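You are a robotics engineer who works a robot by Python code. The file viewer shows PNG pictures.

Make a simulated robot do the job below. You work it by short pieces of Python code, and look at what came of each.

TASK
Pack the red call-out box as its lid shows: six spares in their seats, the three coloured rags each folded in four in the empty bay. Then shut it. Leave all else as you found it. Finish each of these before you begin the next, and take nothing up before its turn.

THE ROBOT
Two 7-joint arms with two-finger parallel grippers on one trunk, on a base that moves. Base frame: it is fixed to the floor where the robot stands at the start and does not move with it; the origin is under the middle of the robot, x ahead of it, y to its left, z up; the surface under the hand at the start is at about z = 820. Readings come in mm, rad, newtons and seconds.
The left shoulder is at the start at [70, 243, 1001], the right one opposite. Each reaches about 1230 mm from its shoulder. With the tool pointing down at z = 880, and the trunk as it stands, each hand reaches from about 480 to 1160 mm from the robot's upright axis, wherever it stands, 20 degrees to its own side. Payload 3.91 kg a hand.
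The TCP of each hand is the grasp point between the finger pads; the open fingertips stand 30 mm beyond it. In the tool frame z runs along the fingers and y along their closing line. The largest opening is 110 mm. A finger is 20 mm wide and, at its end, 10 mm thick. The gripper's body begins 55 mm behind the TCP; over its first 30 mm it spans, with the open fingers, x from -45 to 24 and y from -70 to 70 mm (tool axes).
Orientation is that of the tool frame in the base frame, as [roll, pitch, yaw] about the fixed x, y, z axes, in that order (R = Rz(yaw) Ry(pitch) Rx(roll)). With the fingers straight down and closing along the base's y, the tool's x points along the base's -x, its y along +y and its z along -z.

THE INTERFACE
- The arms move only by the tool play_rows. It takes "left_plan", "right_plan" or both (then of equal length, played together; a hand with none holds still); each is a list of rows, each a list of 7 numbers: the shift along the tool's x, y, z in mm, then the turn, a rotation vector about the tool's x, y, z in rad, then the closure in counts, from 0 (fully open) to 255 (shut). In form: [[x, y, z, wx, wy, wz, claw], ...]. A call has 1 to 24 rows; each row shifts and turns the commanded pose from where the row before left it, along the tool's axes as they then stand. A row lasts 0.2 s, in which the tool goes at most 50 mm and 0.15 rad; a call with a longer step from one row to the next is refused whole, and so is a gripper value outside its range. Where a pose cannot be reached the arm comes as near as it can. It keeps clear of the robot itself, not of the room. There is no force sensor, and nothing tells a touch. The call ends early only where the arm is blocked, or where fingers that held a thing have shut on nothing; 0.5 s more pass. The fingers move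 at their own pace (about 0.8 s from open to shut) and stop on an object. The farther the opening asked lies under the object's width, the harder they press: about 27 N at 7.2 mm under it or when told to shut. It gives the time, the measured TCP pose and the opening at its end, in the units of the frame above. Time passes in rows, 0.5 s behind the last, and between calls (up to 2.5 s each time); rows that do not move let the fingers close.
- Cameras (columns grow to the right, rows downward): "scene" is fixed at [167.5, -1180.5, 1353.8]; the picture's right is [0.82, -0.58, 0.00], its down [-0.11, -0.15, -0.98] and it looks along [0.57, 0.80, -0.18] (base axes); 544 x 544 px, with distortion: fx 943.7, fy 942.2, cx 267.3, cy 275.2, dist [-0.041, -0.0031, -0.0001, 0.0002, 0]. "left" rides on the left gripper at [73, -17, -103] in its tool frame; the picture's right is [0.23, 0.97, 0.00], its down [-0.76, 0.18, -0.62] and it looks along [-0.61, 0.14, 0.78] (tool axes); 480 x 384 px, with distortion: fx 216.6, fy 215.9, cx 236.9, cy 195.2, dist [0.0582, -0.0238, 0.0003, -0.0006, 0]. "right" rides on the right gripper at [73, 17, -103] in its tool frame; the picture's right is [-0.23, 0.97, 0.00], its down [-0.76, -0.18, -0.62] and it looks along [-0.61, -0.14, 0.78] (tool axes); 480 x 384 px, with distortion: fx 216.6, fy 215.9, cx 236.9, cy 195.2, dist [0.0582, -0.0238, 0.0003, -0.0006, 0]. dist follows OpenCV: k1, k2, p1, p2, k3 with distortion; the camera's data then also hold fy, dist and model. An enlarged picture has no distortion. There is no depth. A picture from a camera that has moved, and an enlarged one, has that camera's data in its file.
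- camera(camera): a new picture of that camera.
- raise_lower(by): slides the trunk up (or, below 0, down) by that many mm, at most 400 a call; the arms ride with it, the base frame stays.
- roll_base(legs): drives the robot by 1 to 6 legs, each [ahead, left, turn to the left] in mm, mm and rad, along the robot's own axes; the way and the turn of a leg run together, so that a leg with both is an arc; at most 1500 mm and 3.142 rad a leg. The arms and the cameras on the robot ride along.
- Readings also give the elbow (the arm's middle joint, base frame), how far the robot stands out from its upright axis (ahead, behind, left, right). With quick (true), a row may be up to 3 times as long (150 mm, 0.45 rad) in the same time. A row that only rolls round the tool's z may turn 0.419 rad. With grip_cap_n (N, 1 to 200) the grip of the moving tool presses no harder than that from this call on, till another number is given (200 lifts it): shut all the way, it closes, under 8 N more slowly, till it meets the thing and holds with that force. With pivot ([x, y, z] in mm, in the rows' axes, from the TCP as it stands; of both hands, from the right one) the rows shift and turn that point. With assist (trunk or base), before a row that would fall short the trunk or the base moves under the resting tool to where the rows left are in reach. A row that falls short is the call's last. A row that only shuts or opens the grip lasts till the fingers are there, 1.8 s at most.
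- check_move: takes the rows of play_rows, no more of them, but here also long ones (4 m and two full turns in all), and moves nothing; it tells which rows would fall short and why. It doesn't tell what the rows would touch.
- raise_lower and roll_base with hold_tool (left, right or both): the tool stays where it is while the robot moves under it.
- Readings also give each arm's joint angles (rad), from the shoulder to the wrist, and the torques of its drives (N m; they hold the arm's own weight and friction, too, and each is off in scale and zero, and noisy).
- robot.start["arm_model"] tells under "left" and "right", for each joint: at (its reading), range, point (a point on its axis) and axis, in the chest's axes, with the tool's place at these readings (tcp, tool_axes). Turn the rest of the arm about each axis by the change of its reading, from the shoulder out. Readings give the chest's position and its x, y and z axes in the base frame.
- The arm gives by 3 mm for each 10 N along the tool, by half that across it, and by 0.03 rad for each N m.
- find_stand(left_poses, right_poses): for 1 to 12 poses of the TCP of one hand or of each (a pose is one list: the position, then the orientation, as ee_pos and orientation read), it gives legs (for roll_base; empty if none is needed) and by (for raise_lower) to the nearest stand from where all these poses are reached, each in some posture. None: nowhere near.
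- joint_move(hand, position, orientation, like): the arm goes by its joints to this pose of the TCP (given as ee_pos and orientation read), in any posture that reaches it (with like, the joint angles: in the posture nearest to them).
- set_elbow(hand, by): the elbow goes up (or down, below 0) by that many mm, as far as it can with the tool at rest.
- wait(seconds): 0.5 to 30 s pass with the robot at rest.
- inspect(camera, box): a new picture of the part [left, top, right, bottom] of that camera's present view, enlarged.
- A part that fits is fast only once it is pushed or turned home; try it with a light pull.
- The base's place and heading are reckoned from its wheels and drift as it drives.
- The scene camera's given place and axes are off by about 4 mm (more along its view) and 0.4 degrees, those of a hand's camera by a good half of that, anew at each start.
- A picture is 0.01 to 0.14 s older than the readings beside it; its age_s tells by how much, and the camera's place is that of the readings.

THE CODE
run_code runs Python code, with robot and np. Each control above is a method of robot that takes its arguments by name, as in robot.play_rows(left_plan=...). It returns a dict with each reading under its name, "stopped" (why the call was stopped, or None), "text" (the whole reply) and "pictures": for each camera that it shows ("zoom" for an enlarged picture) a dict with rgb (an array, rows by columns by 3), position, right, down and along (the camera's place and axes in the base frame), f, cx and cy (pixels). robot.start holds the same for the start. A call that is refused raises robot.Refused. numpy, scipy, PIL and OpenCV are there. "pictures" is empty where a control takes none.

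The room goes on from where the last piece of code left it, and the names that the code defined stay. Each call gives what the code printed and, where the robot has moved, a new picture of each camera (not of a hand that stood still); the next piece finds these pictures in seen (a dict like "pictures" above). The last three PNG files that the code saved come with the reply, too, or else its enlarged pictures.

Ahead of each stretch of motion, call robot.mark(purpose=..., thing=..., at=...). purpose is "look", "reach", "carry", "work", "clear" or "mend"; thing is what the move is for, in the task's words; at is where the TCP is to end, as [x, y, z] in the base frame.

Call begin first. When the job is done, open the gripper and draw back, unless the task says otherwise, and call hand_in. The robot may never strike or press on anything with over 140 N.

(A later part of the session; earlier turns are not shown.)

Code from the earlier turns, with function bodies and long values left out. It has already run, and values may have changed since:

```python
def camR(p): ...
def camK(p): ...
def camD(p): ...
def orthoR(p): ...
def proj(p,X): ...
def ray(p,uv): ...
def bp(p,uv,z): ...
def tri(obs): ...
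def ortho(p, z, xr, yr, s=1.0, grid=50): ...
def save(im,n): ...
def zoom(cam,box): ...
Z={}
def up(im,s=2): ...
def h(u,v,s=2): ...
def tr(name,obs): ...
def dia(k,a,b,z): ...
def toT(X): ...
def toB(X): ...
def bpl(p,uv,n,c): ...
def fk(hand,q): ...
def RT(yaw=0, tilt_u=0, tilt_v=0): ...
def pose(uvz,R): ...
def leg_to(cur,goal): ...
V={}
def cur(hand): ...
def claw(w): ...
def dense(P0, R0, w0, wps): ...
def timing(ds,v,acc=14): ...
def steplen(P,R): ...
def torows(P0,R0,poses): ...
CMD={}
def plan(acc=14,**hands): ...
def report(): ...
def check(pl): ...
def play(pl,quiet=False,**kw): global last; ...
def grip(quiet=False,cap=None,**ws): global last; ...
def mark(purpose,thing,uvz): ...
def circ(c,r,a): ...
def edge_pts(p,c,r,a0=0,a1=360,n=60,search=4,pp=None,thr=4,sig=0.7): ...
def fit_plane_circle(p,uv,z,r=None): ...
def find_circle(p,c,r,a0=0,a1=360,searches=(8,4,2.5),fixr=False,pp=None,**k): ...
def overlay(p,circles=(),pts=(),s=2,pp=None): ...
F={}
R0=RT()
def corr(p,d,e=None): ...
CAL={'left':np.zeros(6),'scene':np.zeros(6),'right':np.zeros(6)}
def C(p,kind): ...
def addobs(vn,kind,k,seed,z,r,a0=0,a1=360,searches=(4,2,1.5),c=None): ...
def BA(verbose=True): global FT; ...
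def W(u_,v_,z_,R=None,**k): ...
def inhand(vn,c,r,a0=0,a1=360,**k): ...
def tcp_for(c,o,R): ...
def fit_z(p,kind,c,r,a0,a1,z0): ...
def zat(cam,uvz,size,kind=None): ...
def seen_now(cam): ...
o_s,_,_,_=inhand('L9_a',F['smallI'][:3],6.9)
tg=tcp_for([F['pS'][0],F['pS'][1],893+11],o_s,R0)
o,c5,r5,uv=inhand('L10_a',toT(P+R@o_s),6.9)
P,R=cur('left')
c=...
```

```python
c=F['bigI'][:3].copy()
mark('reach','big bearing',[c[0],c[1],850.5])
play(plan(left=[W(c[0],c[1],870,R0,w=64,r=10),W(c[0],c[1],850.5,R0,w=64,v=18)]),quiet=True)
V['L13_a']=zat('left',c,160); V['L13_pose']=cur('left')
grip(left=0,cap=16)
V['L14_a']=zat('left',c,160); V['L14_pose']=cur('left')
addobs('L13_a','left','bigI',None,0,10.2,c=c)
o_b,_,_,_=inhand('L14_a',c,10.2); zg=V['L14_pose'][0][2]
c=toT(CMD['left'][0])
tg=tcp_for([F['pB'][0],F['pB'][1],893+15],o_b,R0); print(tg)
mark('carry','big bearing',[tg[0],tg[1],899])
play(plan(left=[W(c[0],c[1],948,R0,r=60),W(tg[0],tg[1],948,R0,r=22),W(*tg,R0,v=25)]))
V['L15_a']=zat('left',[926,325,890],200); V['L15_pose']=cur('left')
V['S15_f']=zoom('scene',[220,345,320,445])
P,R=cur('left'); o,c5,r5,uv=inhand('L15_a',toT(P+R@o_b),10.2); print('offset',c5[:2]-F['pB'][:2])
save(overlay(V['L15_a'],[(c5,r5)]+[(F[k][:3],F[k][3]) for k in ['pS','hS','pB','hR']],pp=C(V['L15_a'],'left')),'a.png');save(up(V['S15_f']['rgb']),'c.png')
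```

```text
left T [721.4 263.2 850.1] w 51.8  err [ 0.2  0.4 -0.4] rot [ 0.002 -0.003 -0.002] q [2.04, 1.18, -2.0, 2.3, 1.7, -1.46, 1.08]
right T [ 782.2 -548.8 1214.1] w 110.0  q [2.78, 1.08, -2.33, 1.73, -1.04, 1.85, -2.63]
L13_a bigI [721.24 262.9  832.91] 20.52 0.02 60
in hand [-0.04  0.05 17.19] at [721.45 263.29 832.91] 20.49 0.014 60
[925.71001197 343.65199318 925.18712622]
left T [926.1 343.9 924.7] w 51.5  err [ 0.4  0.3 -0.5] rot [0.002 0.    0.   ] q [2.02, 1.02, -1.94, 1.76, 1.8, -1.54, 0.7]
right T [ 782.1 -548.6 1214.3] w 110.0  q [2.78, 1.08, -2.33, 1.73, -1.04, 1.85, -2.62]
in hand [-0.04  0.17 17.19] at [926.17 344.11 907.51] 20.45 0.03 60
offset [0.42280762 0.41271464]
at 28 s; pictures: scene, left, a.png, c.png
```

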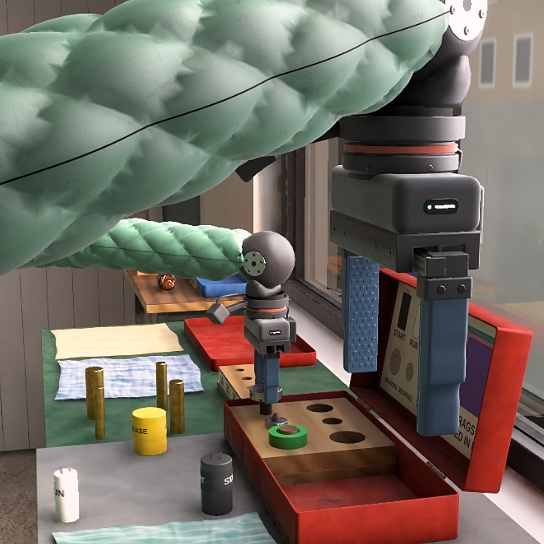

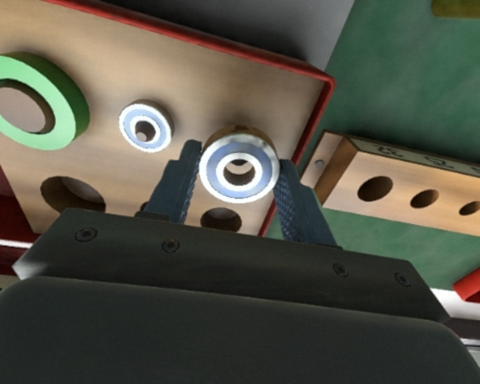

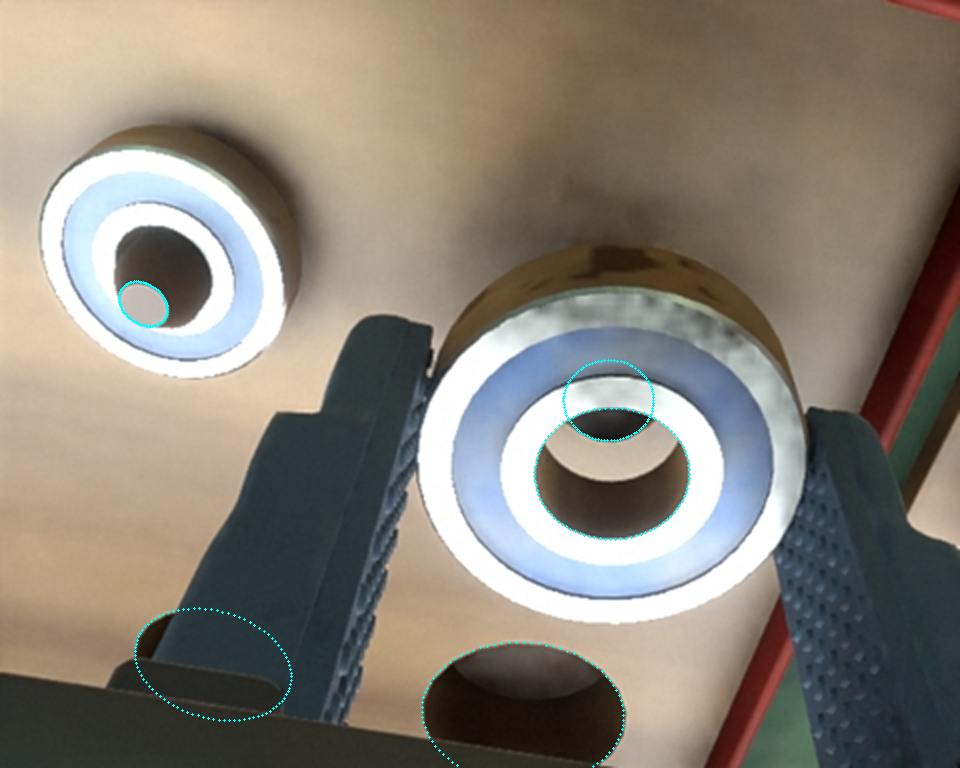

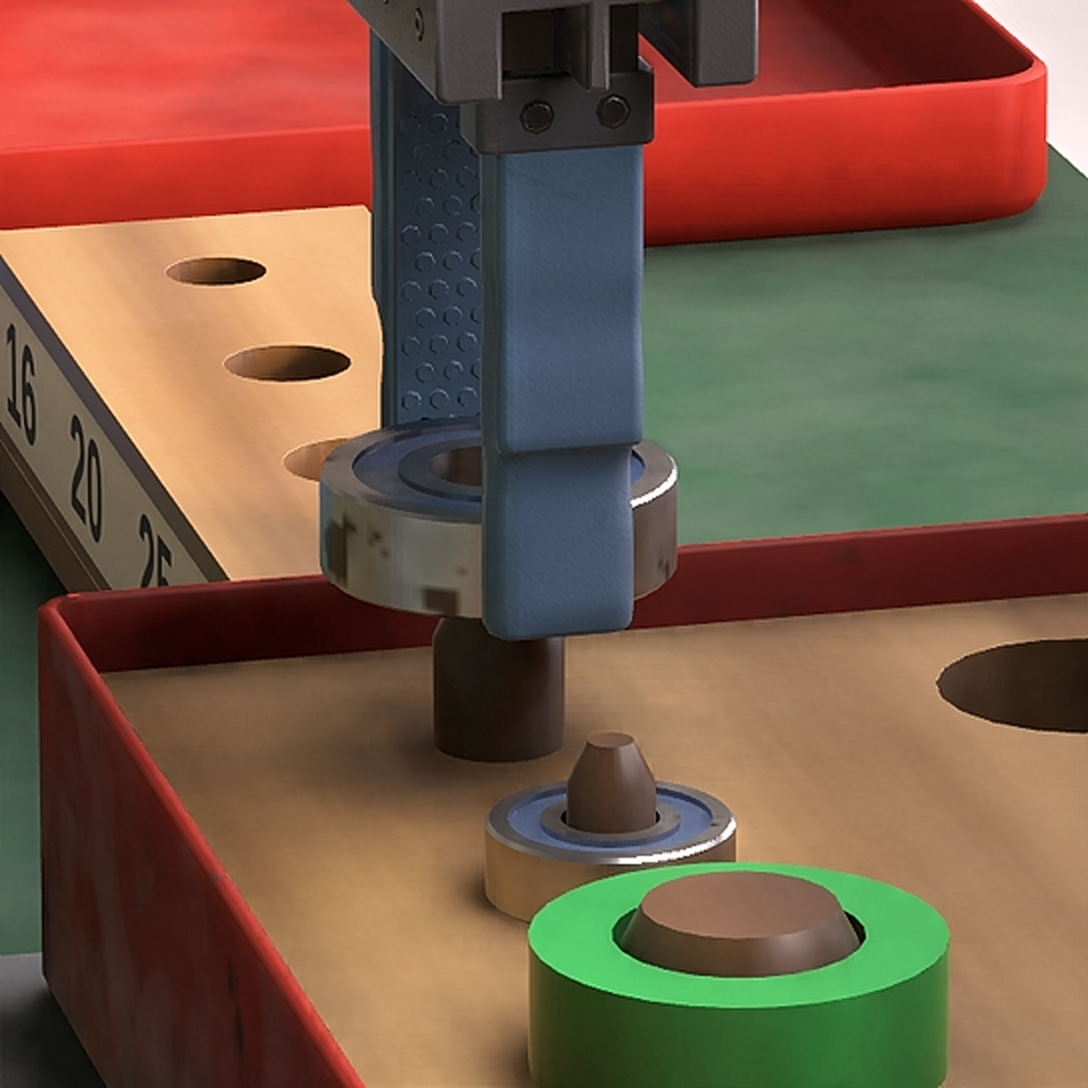

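```python
addobs('L15_a','left','pS',None,0,3.2,c=F['pS'][:3],searches=(2,1.5)); addobs('L15_a','left','hS',None,0,21.6,70,290,c=F['hS'][:3],searches=(2,1.5))
c=toT(CMD['left'][0])
mark('carry','big bearing',[c[0]-.3,c[1]-.4,899])
play(plan(left=[W(c[0]-.3,c[1]-.4,919,R0,v=10,r=2),W(c[0]-.3,c[1]-.4,899,R0,v=10)]))
V['L16_a']=zat('left',[926,344,880],150); V['L16_pose']=cur('left')
save(up(V['L16_a']['rgb']),'a.png')
P,R=cur('left')
if abs(P[2]-898.8)<1.5:
    c=toT(CMD['left'][0])
    mark('clear','big bearing',[c[0],c[1],935]); grip(left=59,quiet=True)
    mark('reach','grease',[742,353,885])
    play(plan(left=[W(c[0],c[1],945,R0,r=20),W(742,353,945,R0,w=70,r=20),W(742,353,920,R0,w=70)]))
    V['L17_a']=zat('left',[742,353,860],180); V['L17_pose']=cur('left')
    save(up(V['L17_a']['rgb']),'b.png')
```

```text
L15_a pS [925.81 277.9  887.94] 6.43 0.012 56
L15_a hS [1015.92  346.62  865.98] 43.31 0.054 60
left T [925.9 343.2 899. ] w 51.5  err [ 0.5 -0.1  0. ] rot [0.002 0.002 0.   ] q [2.0, 1.02, -1.96, 1.78, 1.78, -1.5, 0.7]
right T [ 782.4 -548.7 1214.1] w 110.0  q [2.78, 1.08, -2.33, 1.73, -1.04, 1.85, -2.62]
left T [742.4 353.3 919.7] w 69.2  err [ 0.4  0.3 -0.3] rot [ 0.002  0.002 -0.002] q [2.12, 1.3, -1.94, 2.18, 1.77, -1.62, 0.86]
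right T [ 782.3 -548.1 1214.3] w 110.0  q [2.78, 1.08, -2.33, 1.73, -1.04, 1.85, -2.62]
at 32 s; pictures: scene, left, a.png, b.png
```

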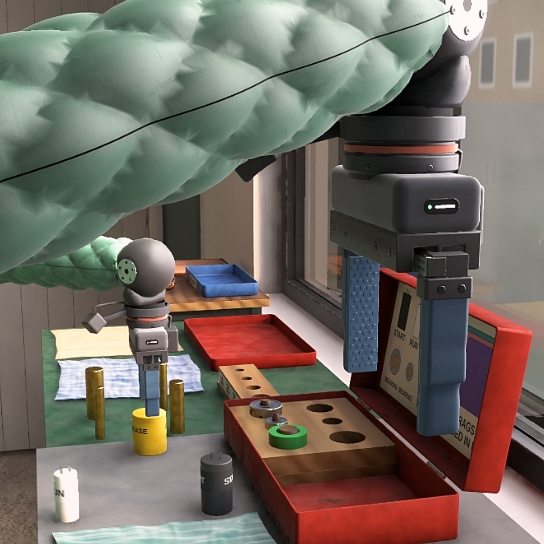

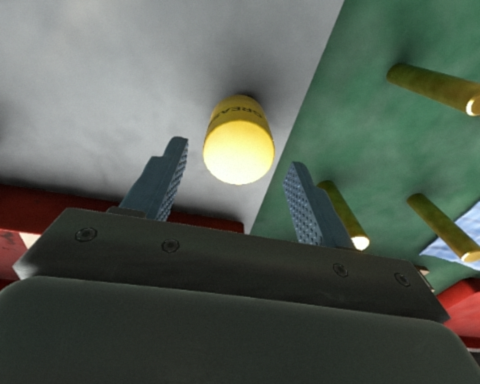

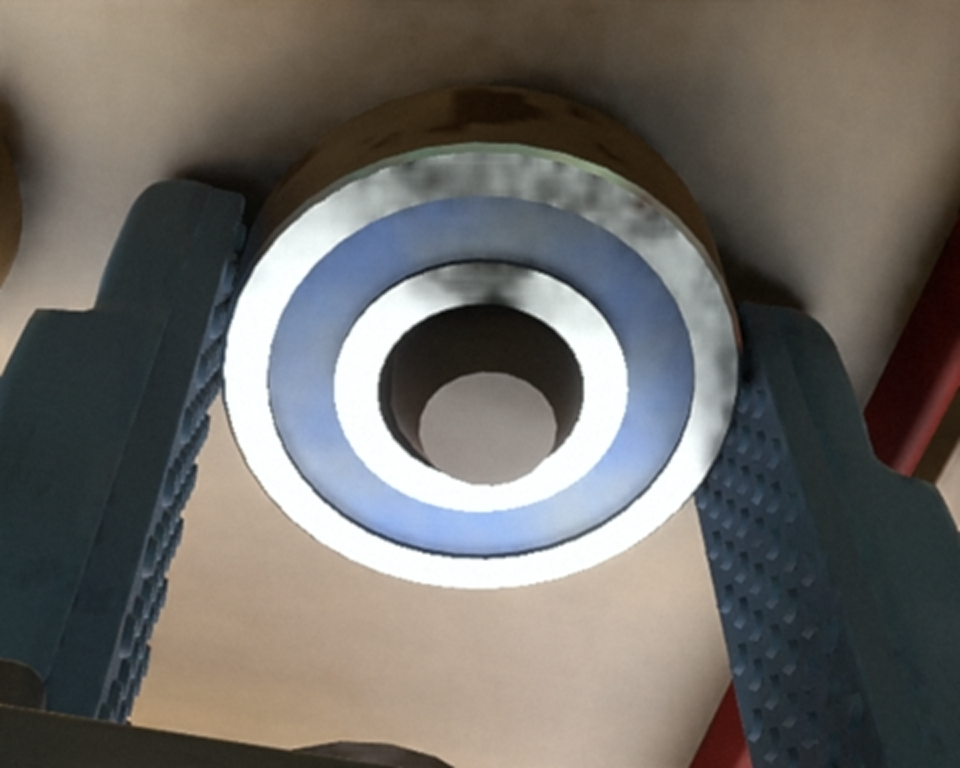

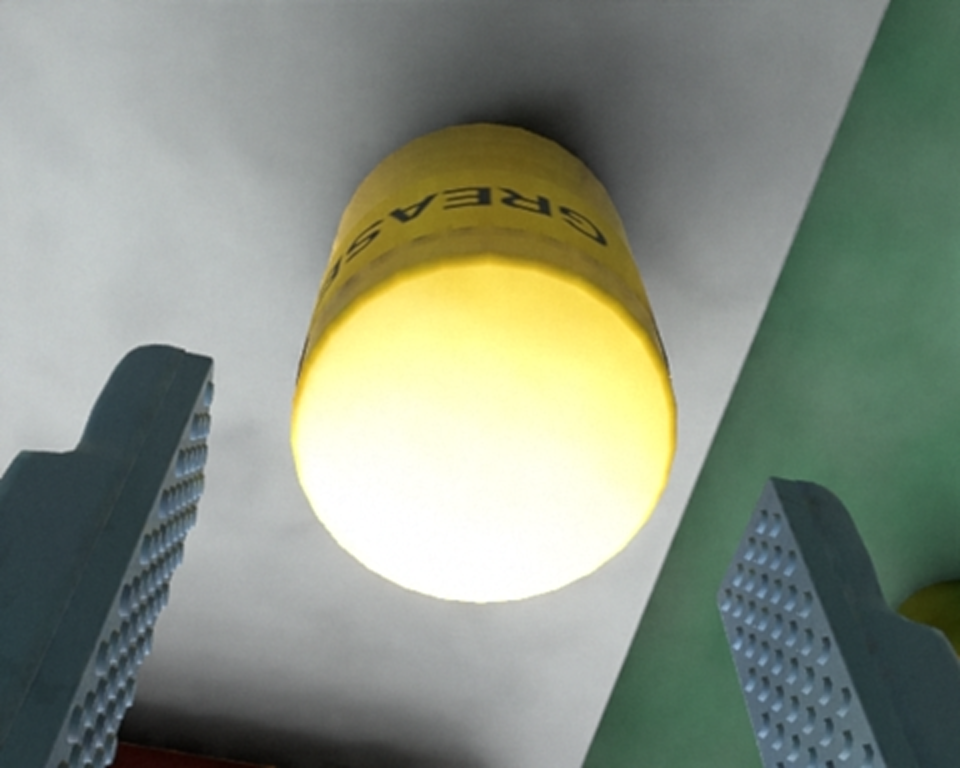

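```python
BA(False)
ZT=fit_z(V['L3_tape'],'left',F['tapeI'],27.97,140,220,817); print('table',ZT,'blk',F['hG'][2])
print('hole floor',fit_z(V['L1_seats'],'left',F['hG'],F['hG'][3],-40,60,836))
pp=C(V['L17_a'],'left')
cb,rb,eb,uvb=find_circle(V['L17_a'],[742,353,ZT+.7],25.9,125,235,pp=pp,fixr=True,searches=(6,3,2)); print(cb,eb)
zt=fit_z(V['L17_a'],'left',cb,25.7,-80,80,877); print('top z',zt)
ct,rt,et,uvt=find_circle(V['L17_a'],[cb[0],cb[1],zt],25.9,-90,90,pp=pp,searches=(4,2)); print(ct,rt,et)
save(overlay(V['L17_a'],[(cb,rb),(ct,rt)],[uvb,uvt],pp=pp),'a.png')
c=cb.copy()
mark('reach','grease',[c[0],c[1],885])
play(plan(left=[W(c[0]-.3,c[1]-.3,908,R0,w=66,r=5),W(c[0]-.3,c[1]-.3,885,R0,w=64,v=18)]),quiet=True)
grip(left=0,cap=14)
V['L18_a']=zat('left',[c[0],c[1],850],200); V['L18_pose']=cur('left')
o_g,cg,_,uv=inhand('L18_a',cb,25.9,125,235,fixr=True,searches=(5,2))
save(overlay(V['L18_a'],[(cg,25.9)],[uv],pp=C(V['L18_a'],'left')),'b.png')
```

```text
table 818.05552093619 blk 866.0173456796937
hole floor 838.4402484380237
[742.18612745 353.4233872  818.75552094] 0.040497077648304014
top z 879.257780261411
[742.11460269 353.35701038 879.25778026] 25.770977847389158 0.0360427297400534
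left T [741.8 353.7 884.6] w 51.0  err [-0.1  0.6 -0.4] rot [ 0.    -0.002 -0.002] q [2.06, 1.31, -1.96, 2.2, 1.72, -1.57, 0.86]
right T [ 782.2 -548.3 1214.2] w 110.0  q [2.78, 1.08, -2.33, 1.73, -1.04, 1.85, -2.62]
in hand [-0.25  0.26 65.85] at [742.17 354.   818.76] 51.8 0.052 60
at 35 s; pictures: scene, left, a.png, b.png
```

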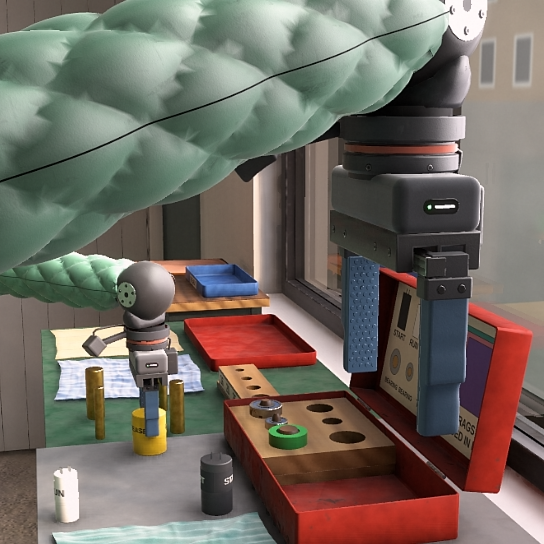

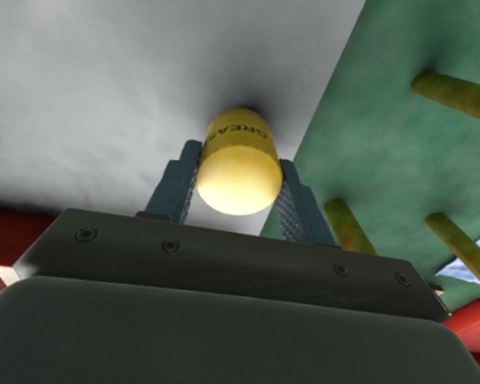

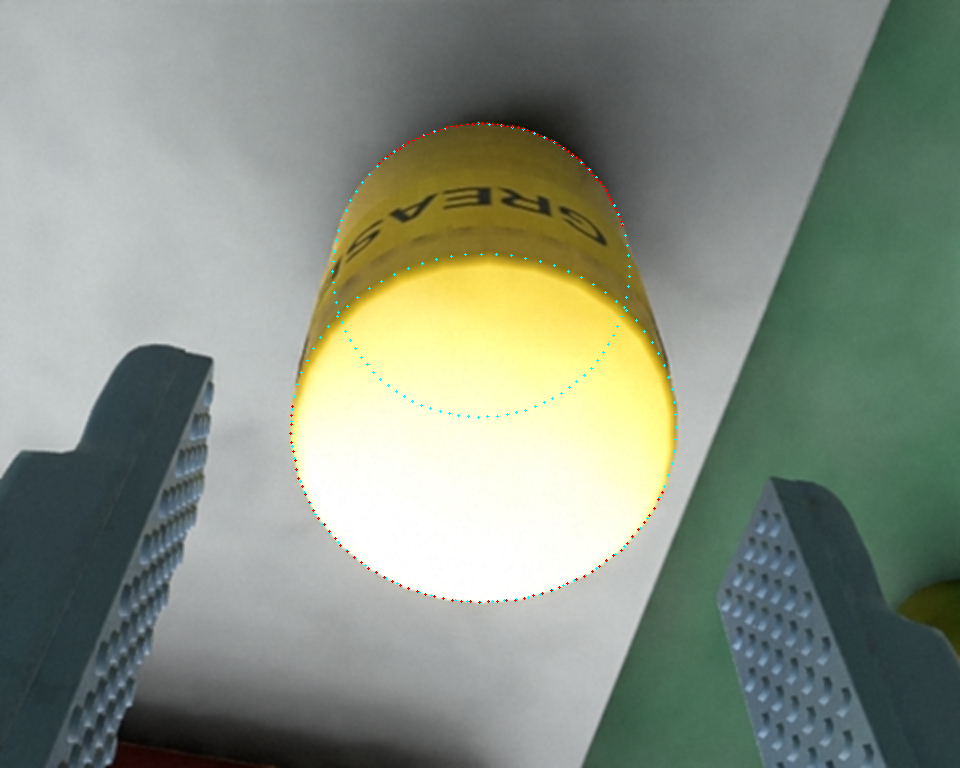

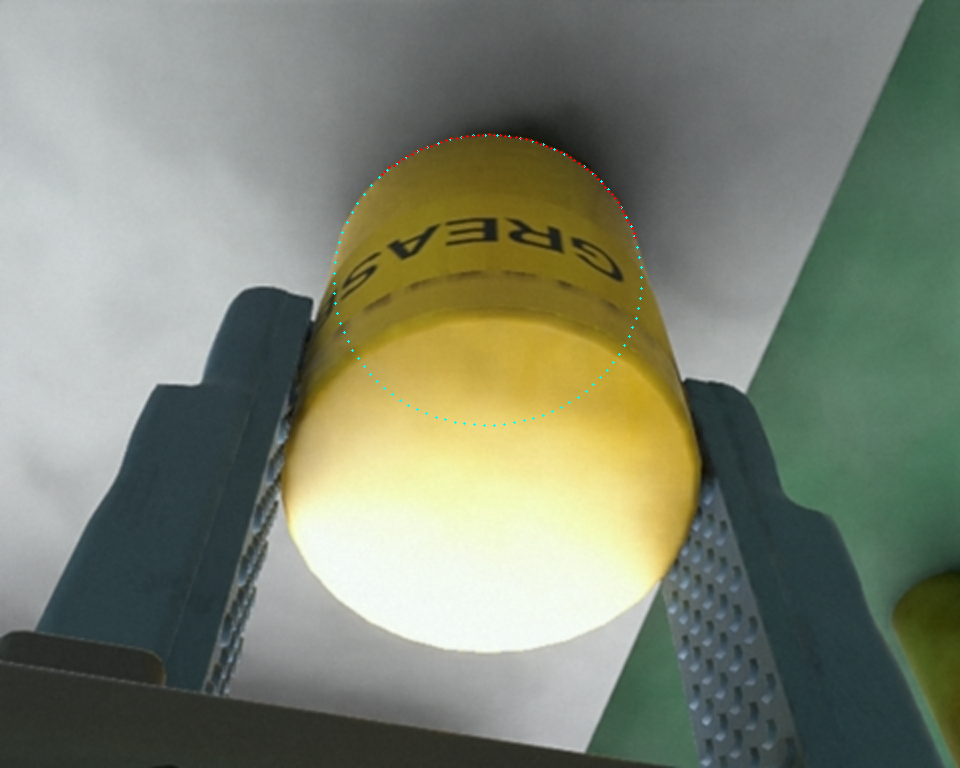

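```python
c=toT(CMD['left'][0])
tg=tcp_for([F['hG'][0]-.4,F['hG'][1]-.3,870.7],o_g,R0); print(tg)
pl=plan(left=[W(c[0],c[1],975,R0,r=55),W(tg[0],tg[1],975,R0,r=25),W(*tg,R0,v=25)]); check(pl)
mark('carry','grease',[tg[0],tg[1],905])
play(pl)
V['L19_a']=zat('left',[1015,209,885],200); V['L19_pose']=cur('left')
V['S19_f']=zoom('scene',[300,365,395,460])
P,R=cur('left'); o,c5,r5,uv=inhand('L19_a',toT(P+R@o_g),25.9,125,235,fixr=True,searches=(2,1.5)); print('offset',c5[:2]-F['hG'][:2])
save(overlay(V['L19_a'],[(c5,r5)]+[(F[k][:3],F[k][3]) for k in ['hG','pT','hR']],pp=C(V['L19_a'],'left')),'a.png')
save(overlay(V['S19_f'],[(c5,r5),(F['hG'][:3],F['hG'][3])],pp=C(V['S19_f'],'scene')),'c.png')
```

```text
[1014.76898512  208.06076903  936.54522652]
13 rows; every row is in reach
left T [1015.8  208.   936.2] w 51.0  err [ 1.1 -0.1 -0.3] rot [ 0.002 -0.002 -0.002] q [1.97, 0.73, -1.91, 1.56, 1.86, -1.5, 0.77]
right T [ 782.1 -549.7 1213.8] w 110.0  q [2.78, 1.09, -2.33, 1.73, -1.04, 1.85, -2.62]
in hand [-1.600e-01  3.000e-02  6.584e+01] at [1016.12  208.14  870.36] 51.8 0.062 60
offset [ 0.70241515 -0.47233674]
at 38 s; pictures: scene, left, a.png, c.png
```

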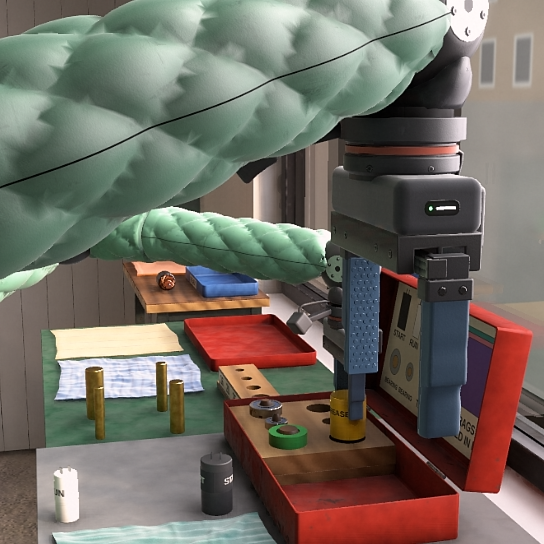

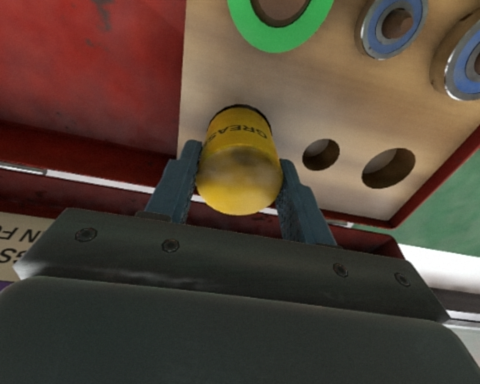

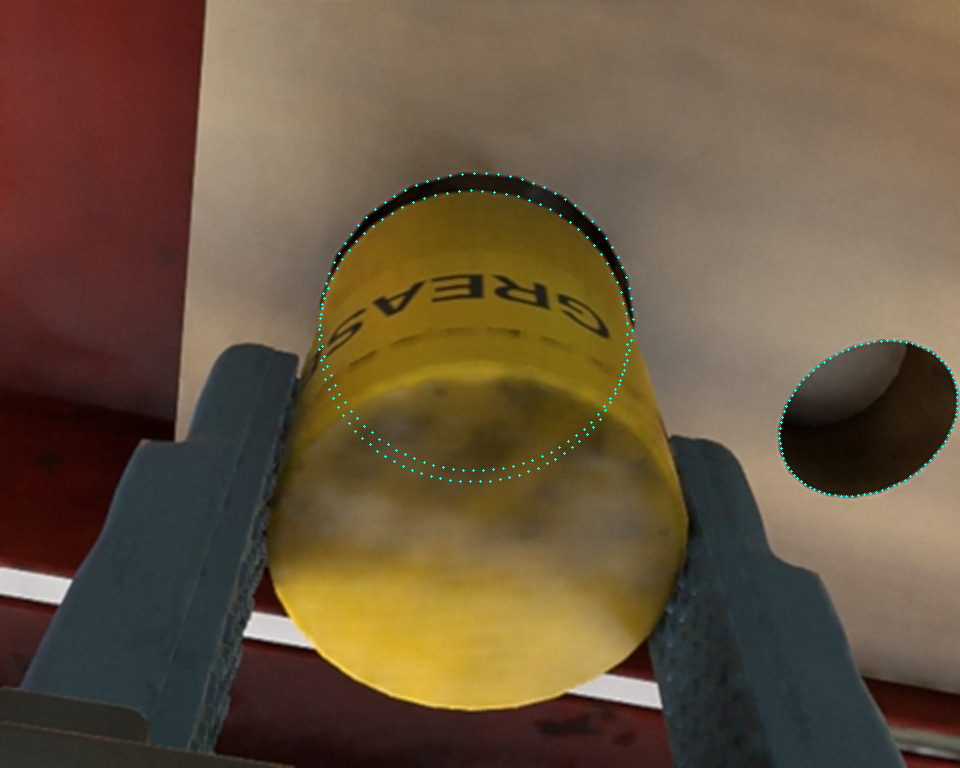

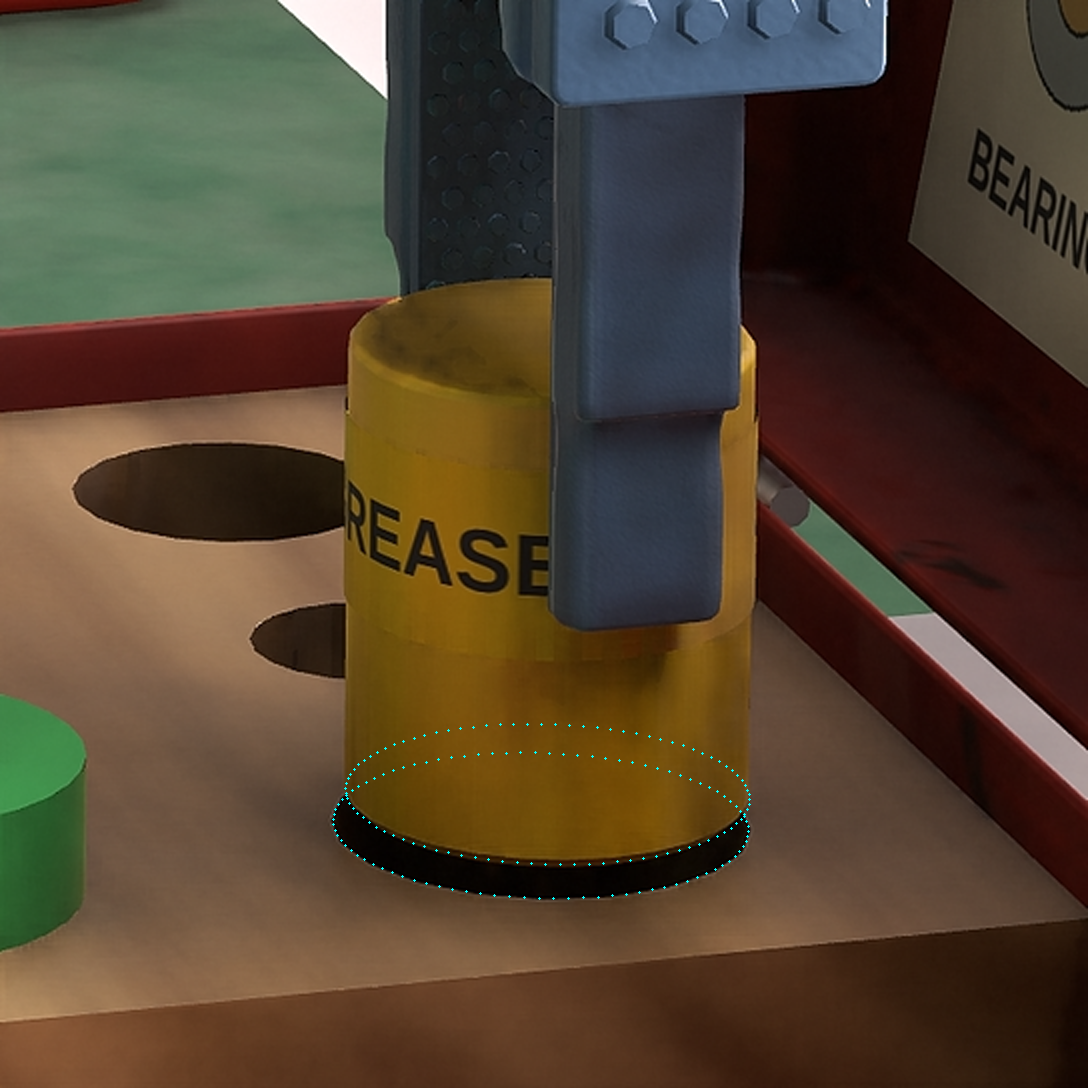

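```python
c=toT(CMD['left'][0])
mark('carry','grease',[c[0]-.7,c[1]+.45,905])
play(plan(acc=4,left=[W(c[0]-.7,c[1]+.45,935,R0,v=3),W(c[0]-.7,c[1]+.45,930,R0,v=4),W(c[0]-.7,c[1]+.45,905.5,R0,v=10)]))
V['L20_a']=zat('left',[1015,209,875],200); V['L20_pose']=cur('left')
V['S20_f']=zoom('scene',[300,365,395,460])
P,R=cur('left'); top=toT(P+R@(o_g-[0,0,60.5]))
save(overlay(V['L20_a'],[(top,25.8)]+[(F[k][:3],F[k][3]) for k in ['hG','hR']],pp=C(V['L20_a'],'left')),'a.png')
save(overlay(V['S20_f'],[(top,25.8),(F['hG'][:3],F['hG'][3])],pp=C(V['S20_f'],'scene')),'c.png')
```

```text
left T [1014.5  209.   905. ] w 51.0  err [ 0.4  0.5 -0.5] rot [ 0.002 -0.002  0.   ] q [1.93, 0.74, -1.91, 1.57, 1.83, -1.47, 0.78]
right T [ 782.2 -549.3 1213.9] w 110.0  q [2.78, 1.09, -2.33, 1.73, -1.04, 1.85, -2.62]
at 40 s; pictures: scene, left, a.png, c.png
```

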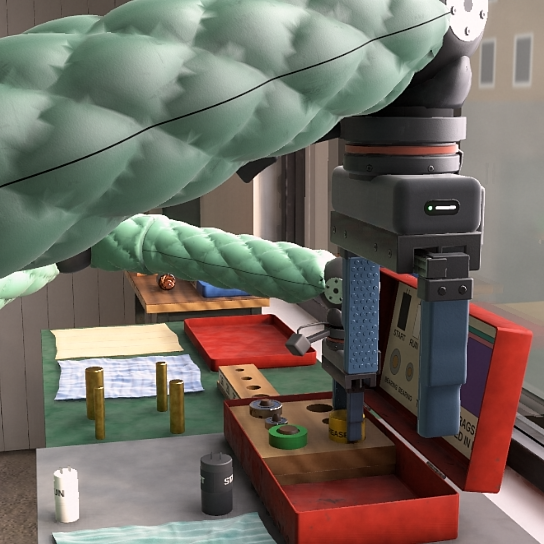

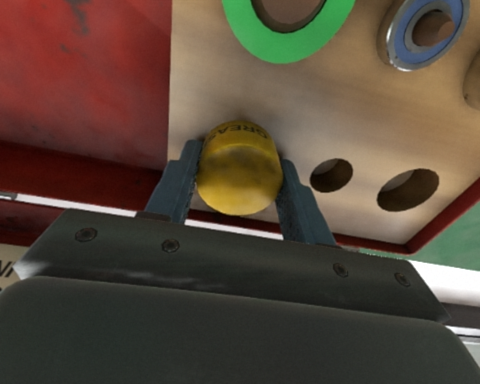

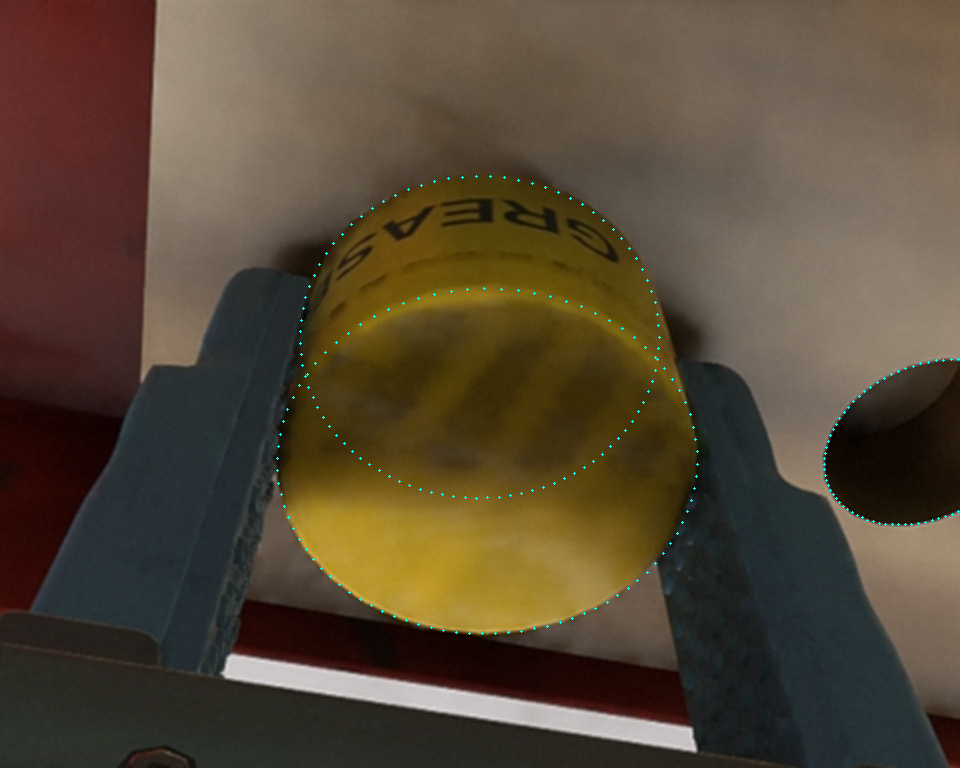

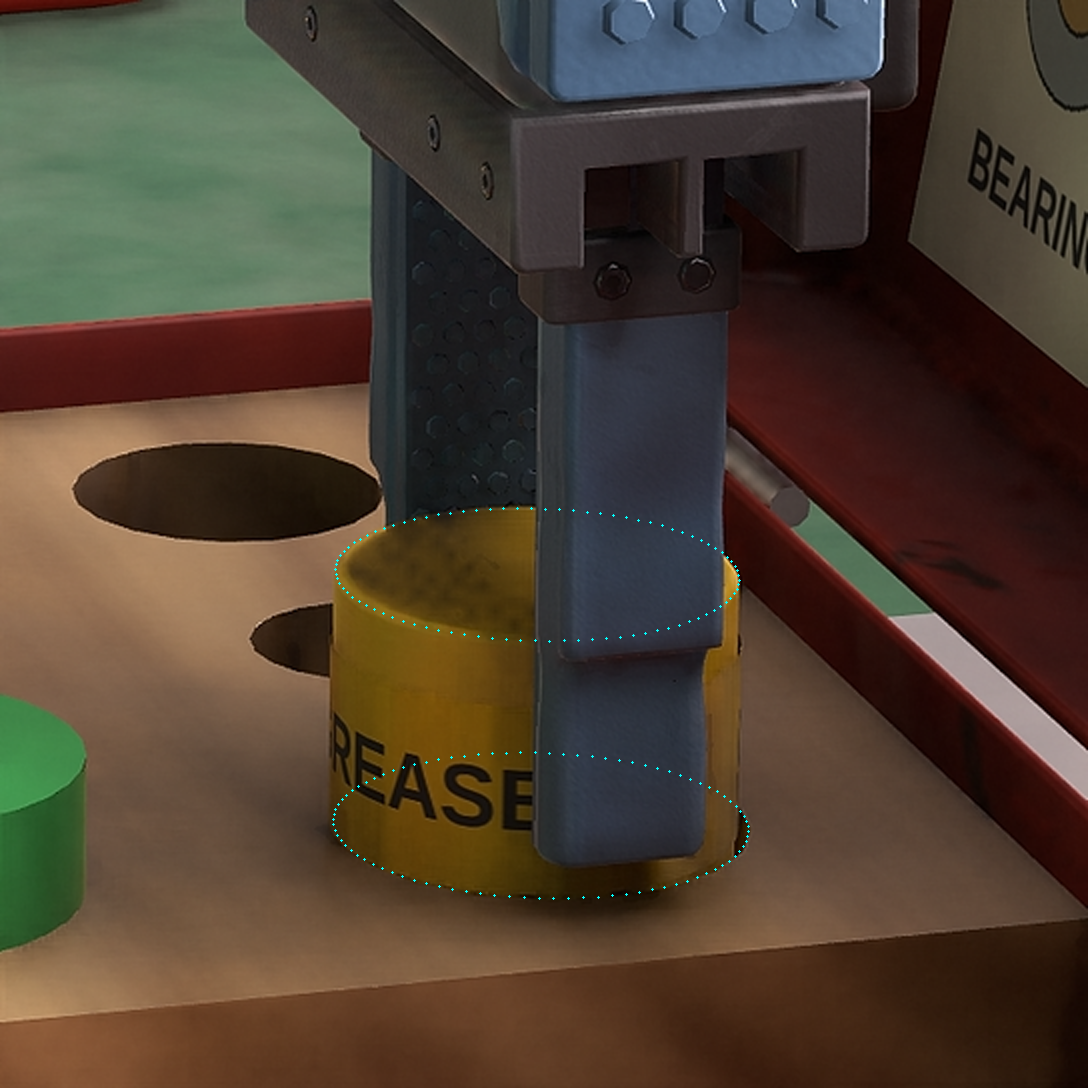

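```python
ps=C(Z['s_a'],'scene'); cS=toT(bp(ps,[h(720,918),h(983,910)],ZT+.7)).mean(0); 
cS,rS,e,_=find_circle(Z['s_a'],cS,20.9,190,330,pp=ps,fixr=True,searches=(4,2)); print(cS,e)
ps=C(Z['s_b'],'scene'); cR=toT(bp(ps,[h(229,855),h(483,828)],ZT+.7)).mean(0); 
cR,rR,e,_=find_circle(Z['s_b'],cR,14.9,190,340,pp=ps,fixr=True,searches=(5,2)); print(cR,e)
c=toT(CMD['left'][0])
mark('clear','grease',[c[0],c[1],945]); grip(left=62,quiet=True)
mark('reach','START capacitor',[cS[0],cS[1],890])
play(plan(left=[W(c[0],c[1],952,R0,r=20),W(cS[0],cS[1],952,R0,w=60,r=20),W(cS[0],cS[1],930,R0,w=60)]))
V['L21_a']=zat('left',[cS[0],cS[1],865],170); V['L21_pose']=cur('left')
pp=C(V['L21_a'],'left')
cb,rb,eb,uvb=find_circle(V['L21_a'],cS,20.9,125,235,pp=pp,fixr=True,searches=(8,3,2)); print(cb,eb)
zt=fit_z(V['L21_a'],'left',cb,20.7,-80,80,887); print('top z',zt)
ct,rt,et,uvt=find_circle(V['L21_a'],[cb[0],cb[1],zt],20.9,-90,90,pp=pp,searches=(4,2)); print(ct,rt,et)
save(overlay(V['L21_a'],[(cb,rb),(ct,rt)],[uvb,uvt],pp=pp),'a.png')
```

```text
[801.50231756 114.1867488  818.75552094] 0.1268693098939302
[607.33453412 136.12886827 818.75552094] 0.05497957004822851
left T [801.7 114.3 929.4] w 62.0  err [ 0.2  0.2 -0.6] rot [0.004 0.    0.   ] q [2.06, 0.82, -1.9, 2.09, 1.87, -1.44, 1.2]
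right T [ 782.9 -549.  1213.6] w 110.0  q [2.78, 1.08, -2.33, 1.73, -1.04, 1.85, -2.62]
[801.52596413 114.11738028 818.75552094] 0.07234593500076159
top z 888.8045821335091
[802.35126028 114.23068897 888.80458213] 20.233032566566145 0.06555978951858421
at 43 s; pictures: scene, left, a.png
```

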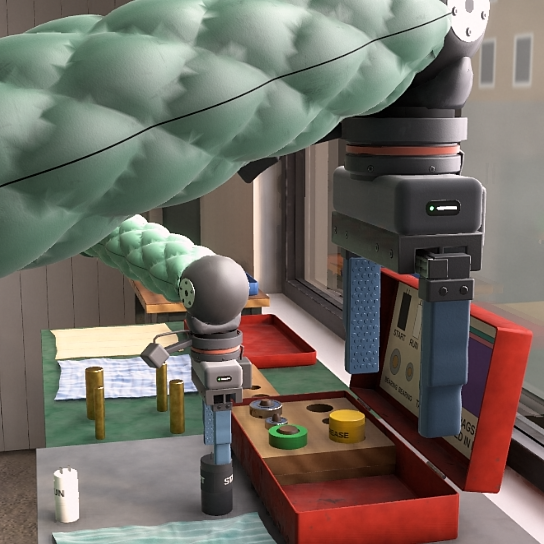

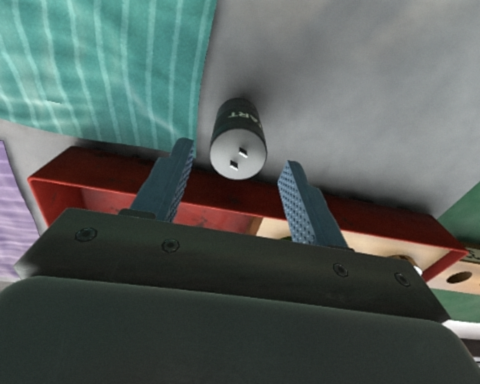

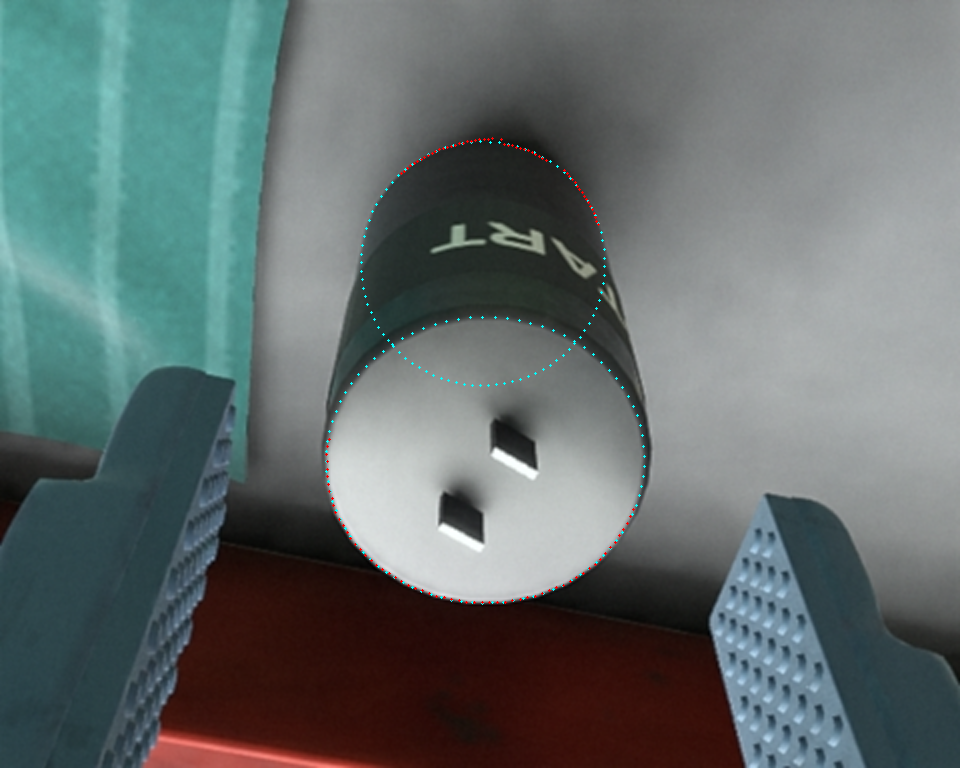

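```python
c=cb.copy()
mark('reach','START capacitor',[c[0],c[1],892])
play(plan(left=[W(c[0]-.2,c[1]-.2,915,R0,w=55,r=5),W(c[0]-.2,c[1]-.2,892.4,R0,w=54,v=18)]),quiet=True)
grip(left=0,cap=14)
V['L22_a']=zat('left',[c[0],c[1],855],180); V['L22_pose']=cur('left')
o_c,cg,_,uv=inhand('L22_a',cb,20.9,125,235,fixr=True,searches=(4,2))
save(overlay(V['L22_a'],[(cg,20.9)],[uv],pp=C(V['L22_a'],'left')),'b.png')
c=toT(CMD['left'][0])
tg=tcp_for([F['hS'][0]-.5,F['hS'][1]-.1,870.7],o_c,R0); print(tg)
mark('carry','START capacitor',[tg[0],tg[1],913])
play(plan(left=[W(c[0],c[1],985,R0,r=40),W(tg[0],tg[1],985,R0,r=25),W(*tg,R0,v=25)]))
V['L23_a']=zat('left',[1015,346,885],170); V['L23_pose']=cur('left')
V['S23_f']=zoom('scene',[272,340,367,435])
P,R=cur('left'); c5=toT(P+R@o_c); print('offset',c5[:2]-F['hS'][:2])
save(overlay(V['L23_a'],[(c5,20.9)]+[(F[k][:3],F[k][3]) for k in ['hS','hR']],pp=C(V['L23_a'],'left')),'a.png')
save(overlay(V['S23_f'],[(c5,20.9),(F['hS'][:3],F['hS'][3])],pp=C(V['S23_f'],'scene')),'c.png')
```

```text
left T [802.2 113.9 891.5] w 41.5  err [ 0.9 -0.  -0.9] rot [-0.002  0.002  0.   ] q [2.01, 0.82, -1.92, 2.1, 1.82, -1.4, 1.21]
right T [ 782.2 -549.4 1213.9] w 110.0  q [2.78, 1.08, -2.33, 1.73, -1.04, 1.85, -2.62]
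in hand [ 0.69  0.08 72.75] at [801.39 113.85 818.76] 41.8 0.058 45
[1015.90229359  346.31054783  943.44597701]
left T [1016.4  346.6  943. ] w 41.5  err [ 0.5  0.3 -0.4] rot [-0.002  0.002  0.   ] q [1.99, 0.88, -1.93, 1.51, 1.83, -1.55, 0.58]
right T [ 782.1 -548.9 1214.2] w 110.0  q [2.78, 1.09, -2.33, 1.73, -1.04, 1.85, -2.62]
offset [-0.11772777  0.06839831]
at 48 s; pictures: scene, left, b.png, a.png, c.png
```

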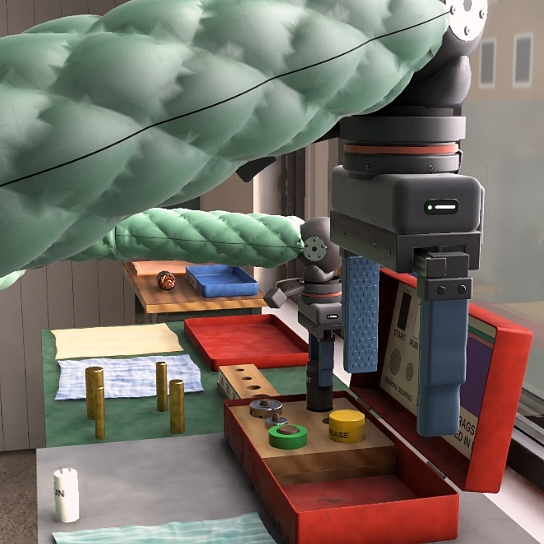

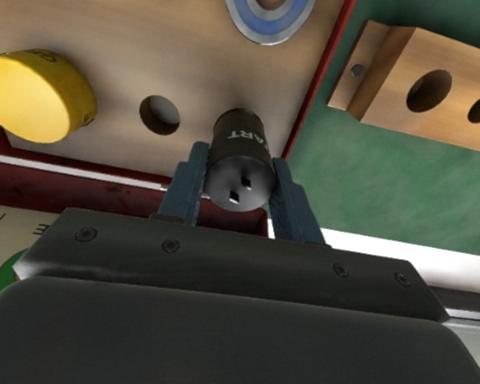

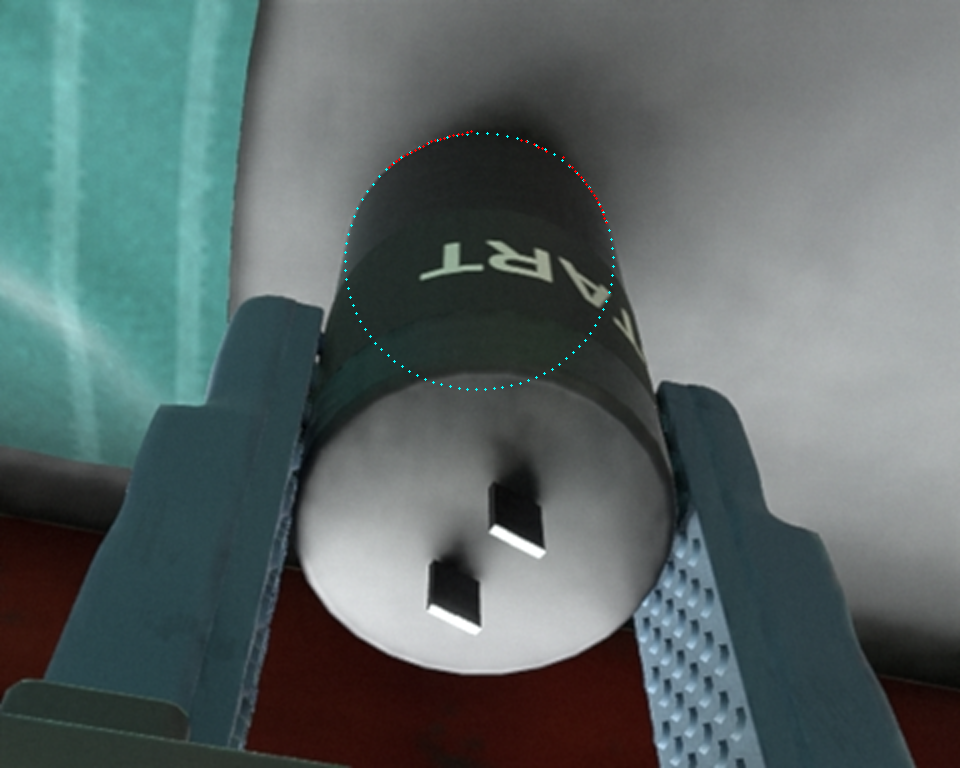

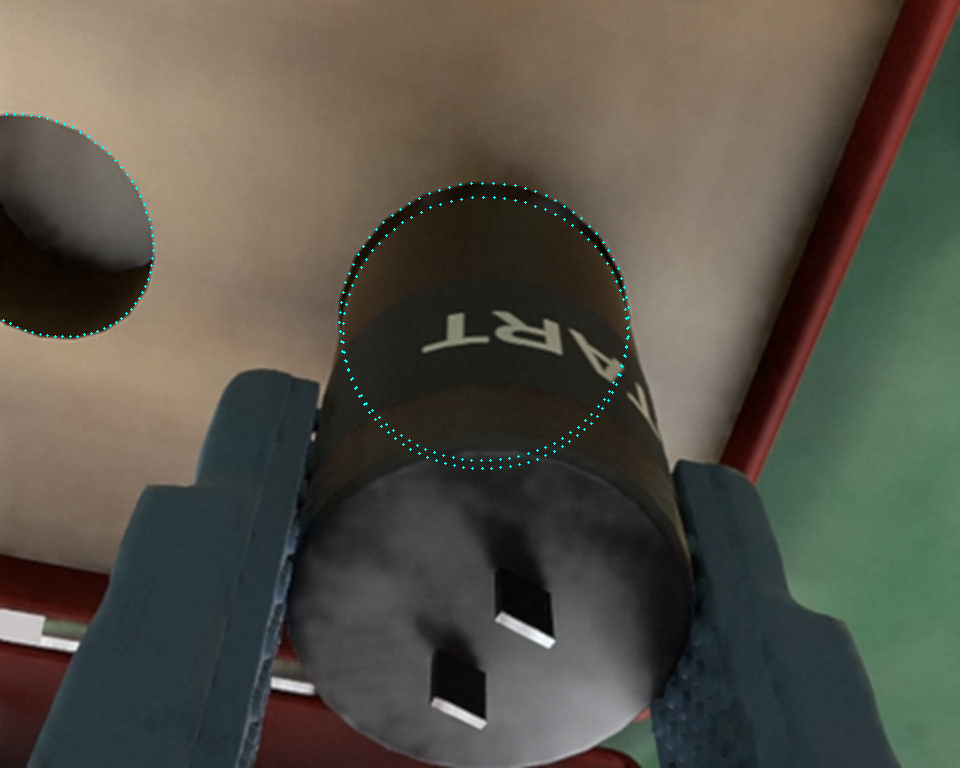

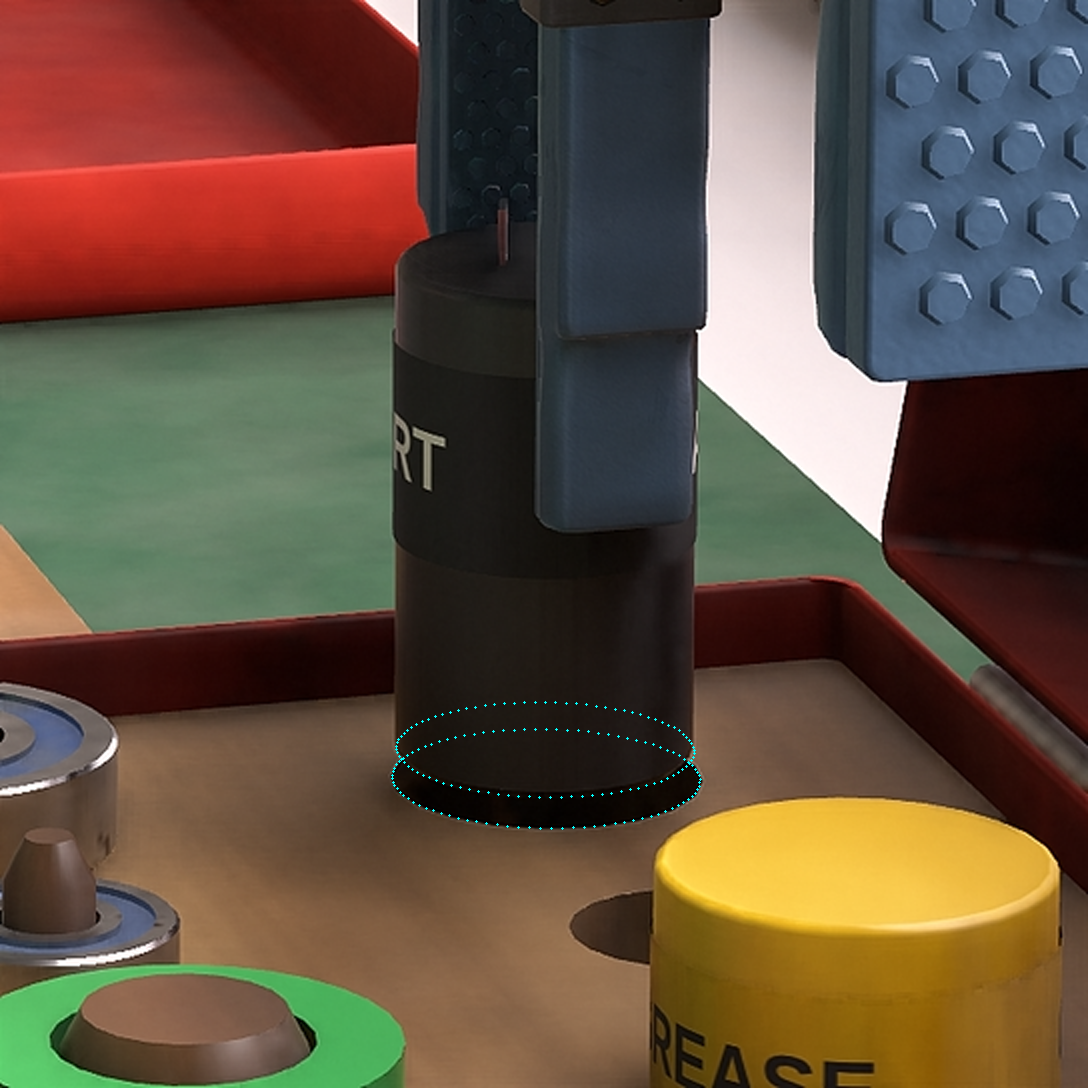

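```python
c=toT(CMD['left'][0])
mark('carry','START capacitor',[c[0]+.2,c[1],912])
play(plan(acc=5,left=[W(c[0]+.2,c[1],937,R0,v=4),W(c[0]+.2,c[1],912.4,R0,v=10)]))
V['L24_a']=zat('left',[1015,346,885],170); V['L24_pose']=cur('left')
P,R=cur('left'); top=toT(P+R@(o_c-[0,0,70]))
save(overlay(V['L24_a'],[(top,20.7)]+[(F[k][:3],F[k][3]) for k in ['hS','hR']],pp=C(V['L24_a'],'left')),'a.png')
c=toT(CMD['left'][0])
pl=plan(left=[W(c[0],c[1],970,R0,r=20),W(cR[0],cR[1],970,R0,w=48,r=30),W(cR[0],cR[1],930,R0,w=48),W(cR[0],cR[1],890,R0,w=48)]); check(pl)
```

```text
left T [1016.9  346.6  911.5] w 41.5  err [ 0.8  0.2 -0.9] rot [-0.002  0.002  0.   ] q [1.95, 0.89, -1.93, 1.52, 1.81, -1.52, 0.58]
right T [ 782.2 -548.9 1214. ] w 110.0  q [2.78, 1.08, -2.33, 1.73, -1.04, 1.85, -2.62]
17 rows; every row is in reach
at 50 s; pictures: scene, left, a.png
```

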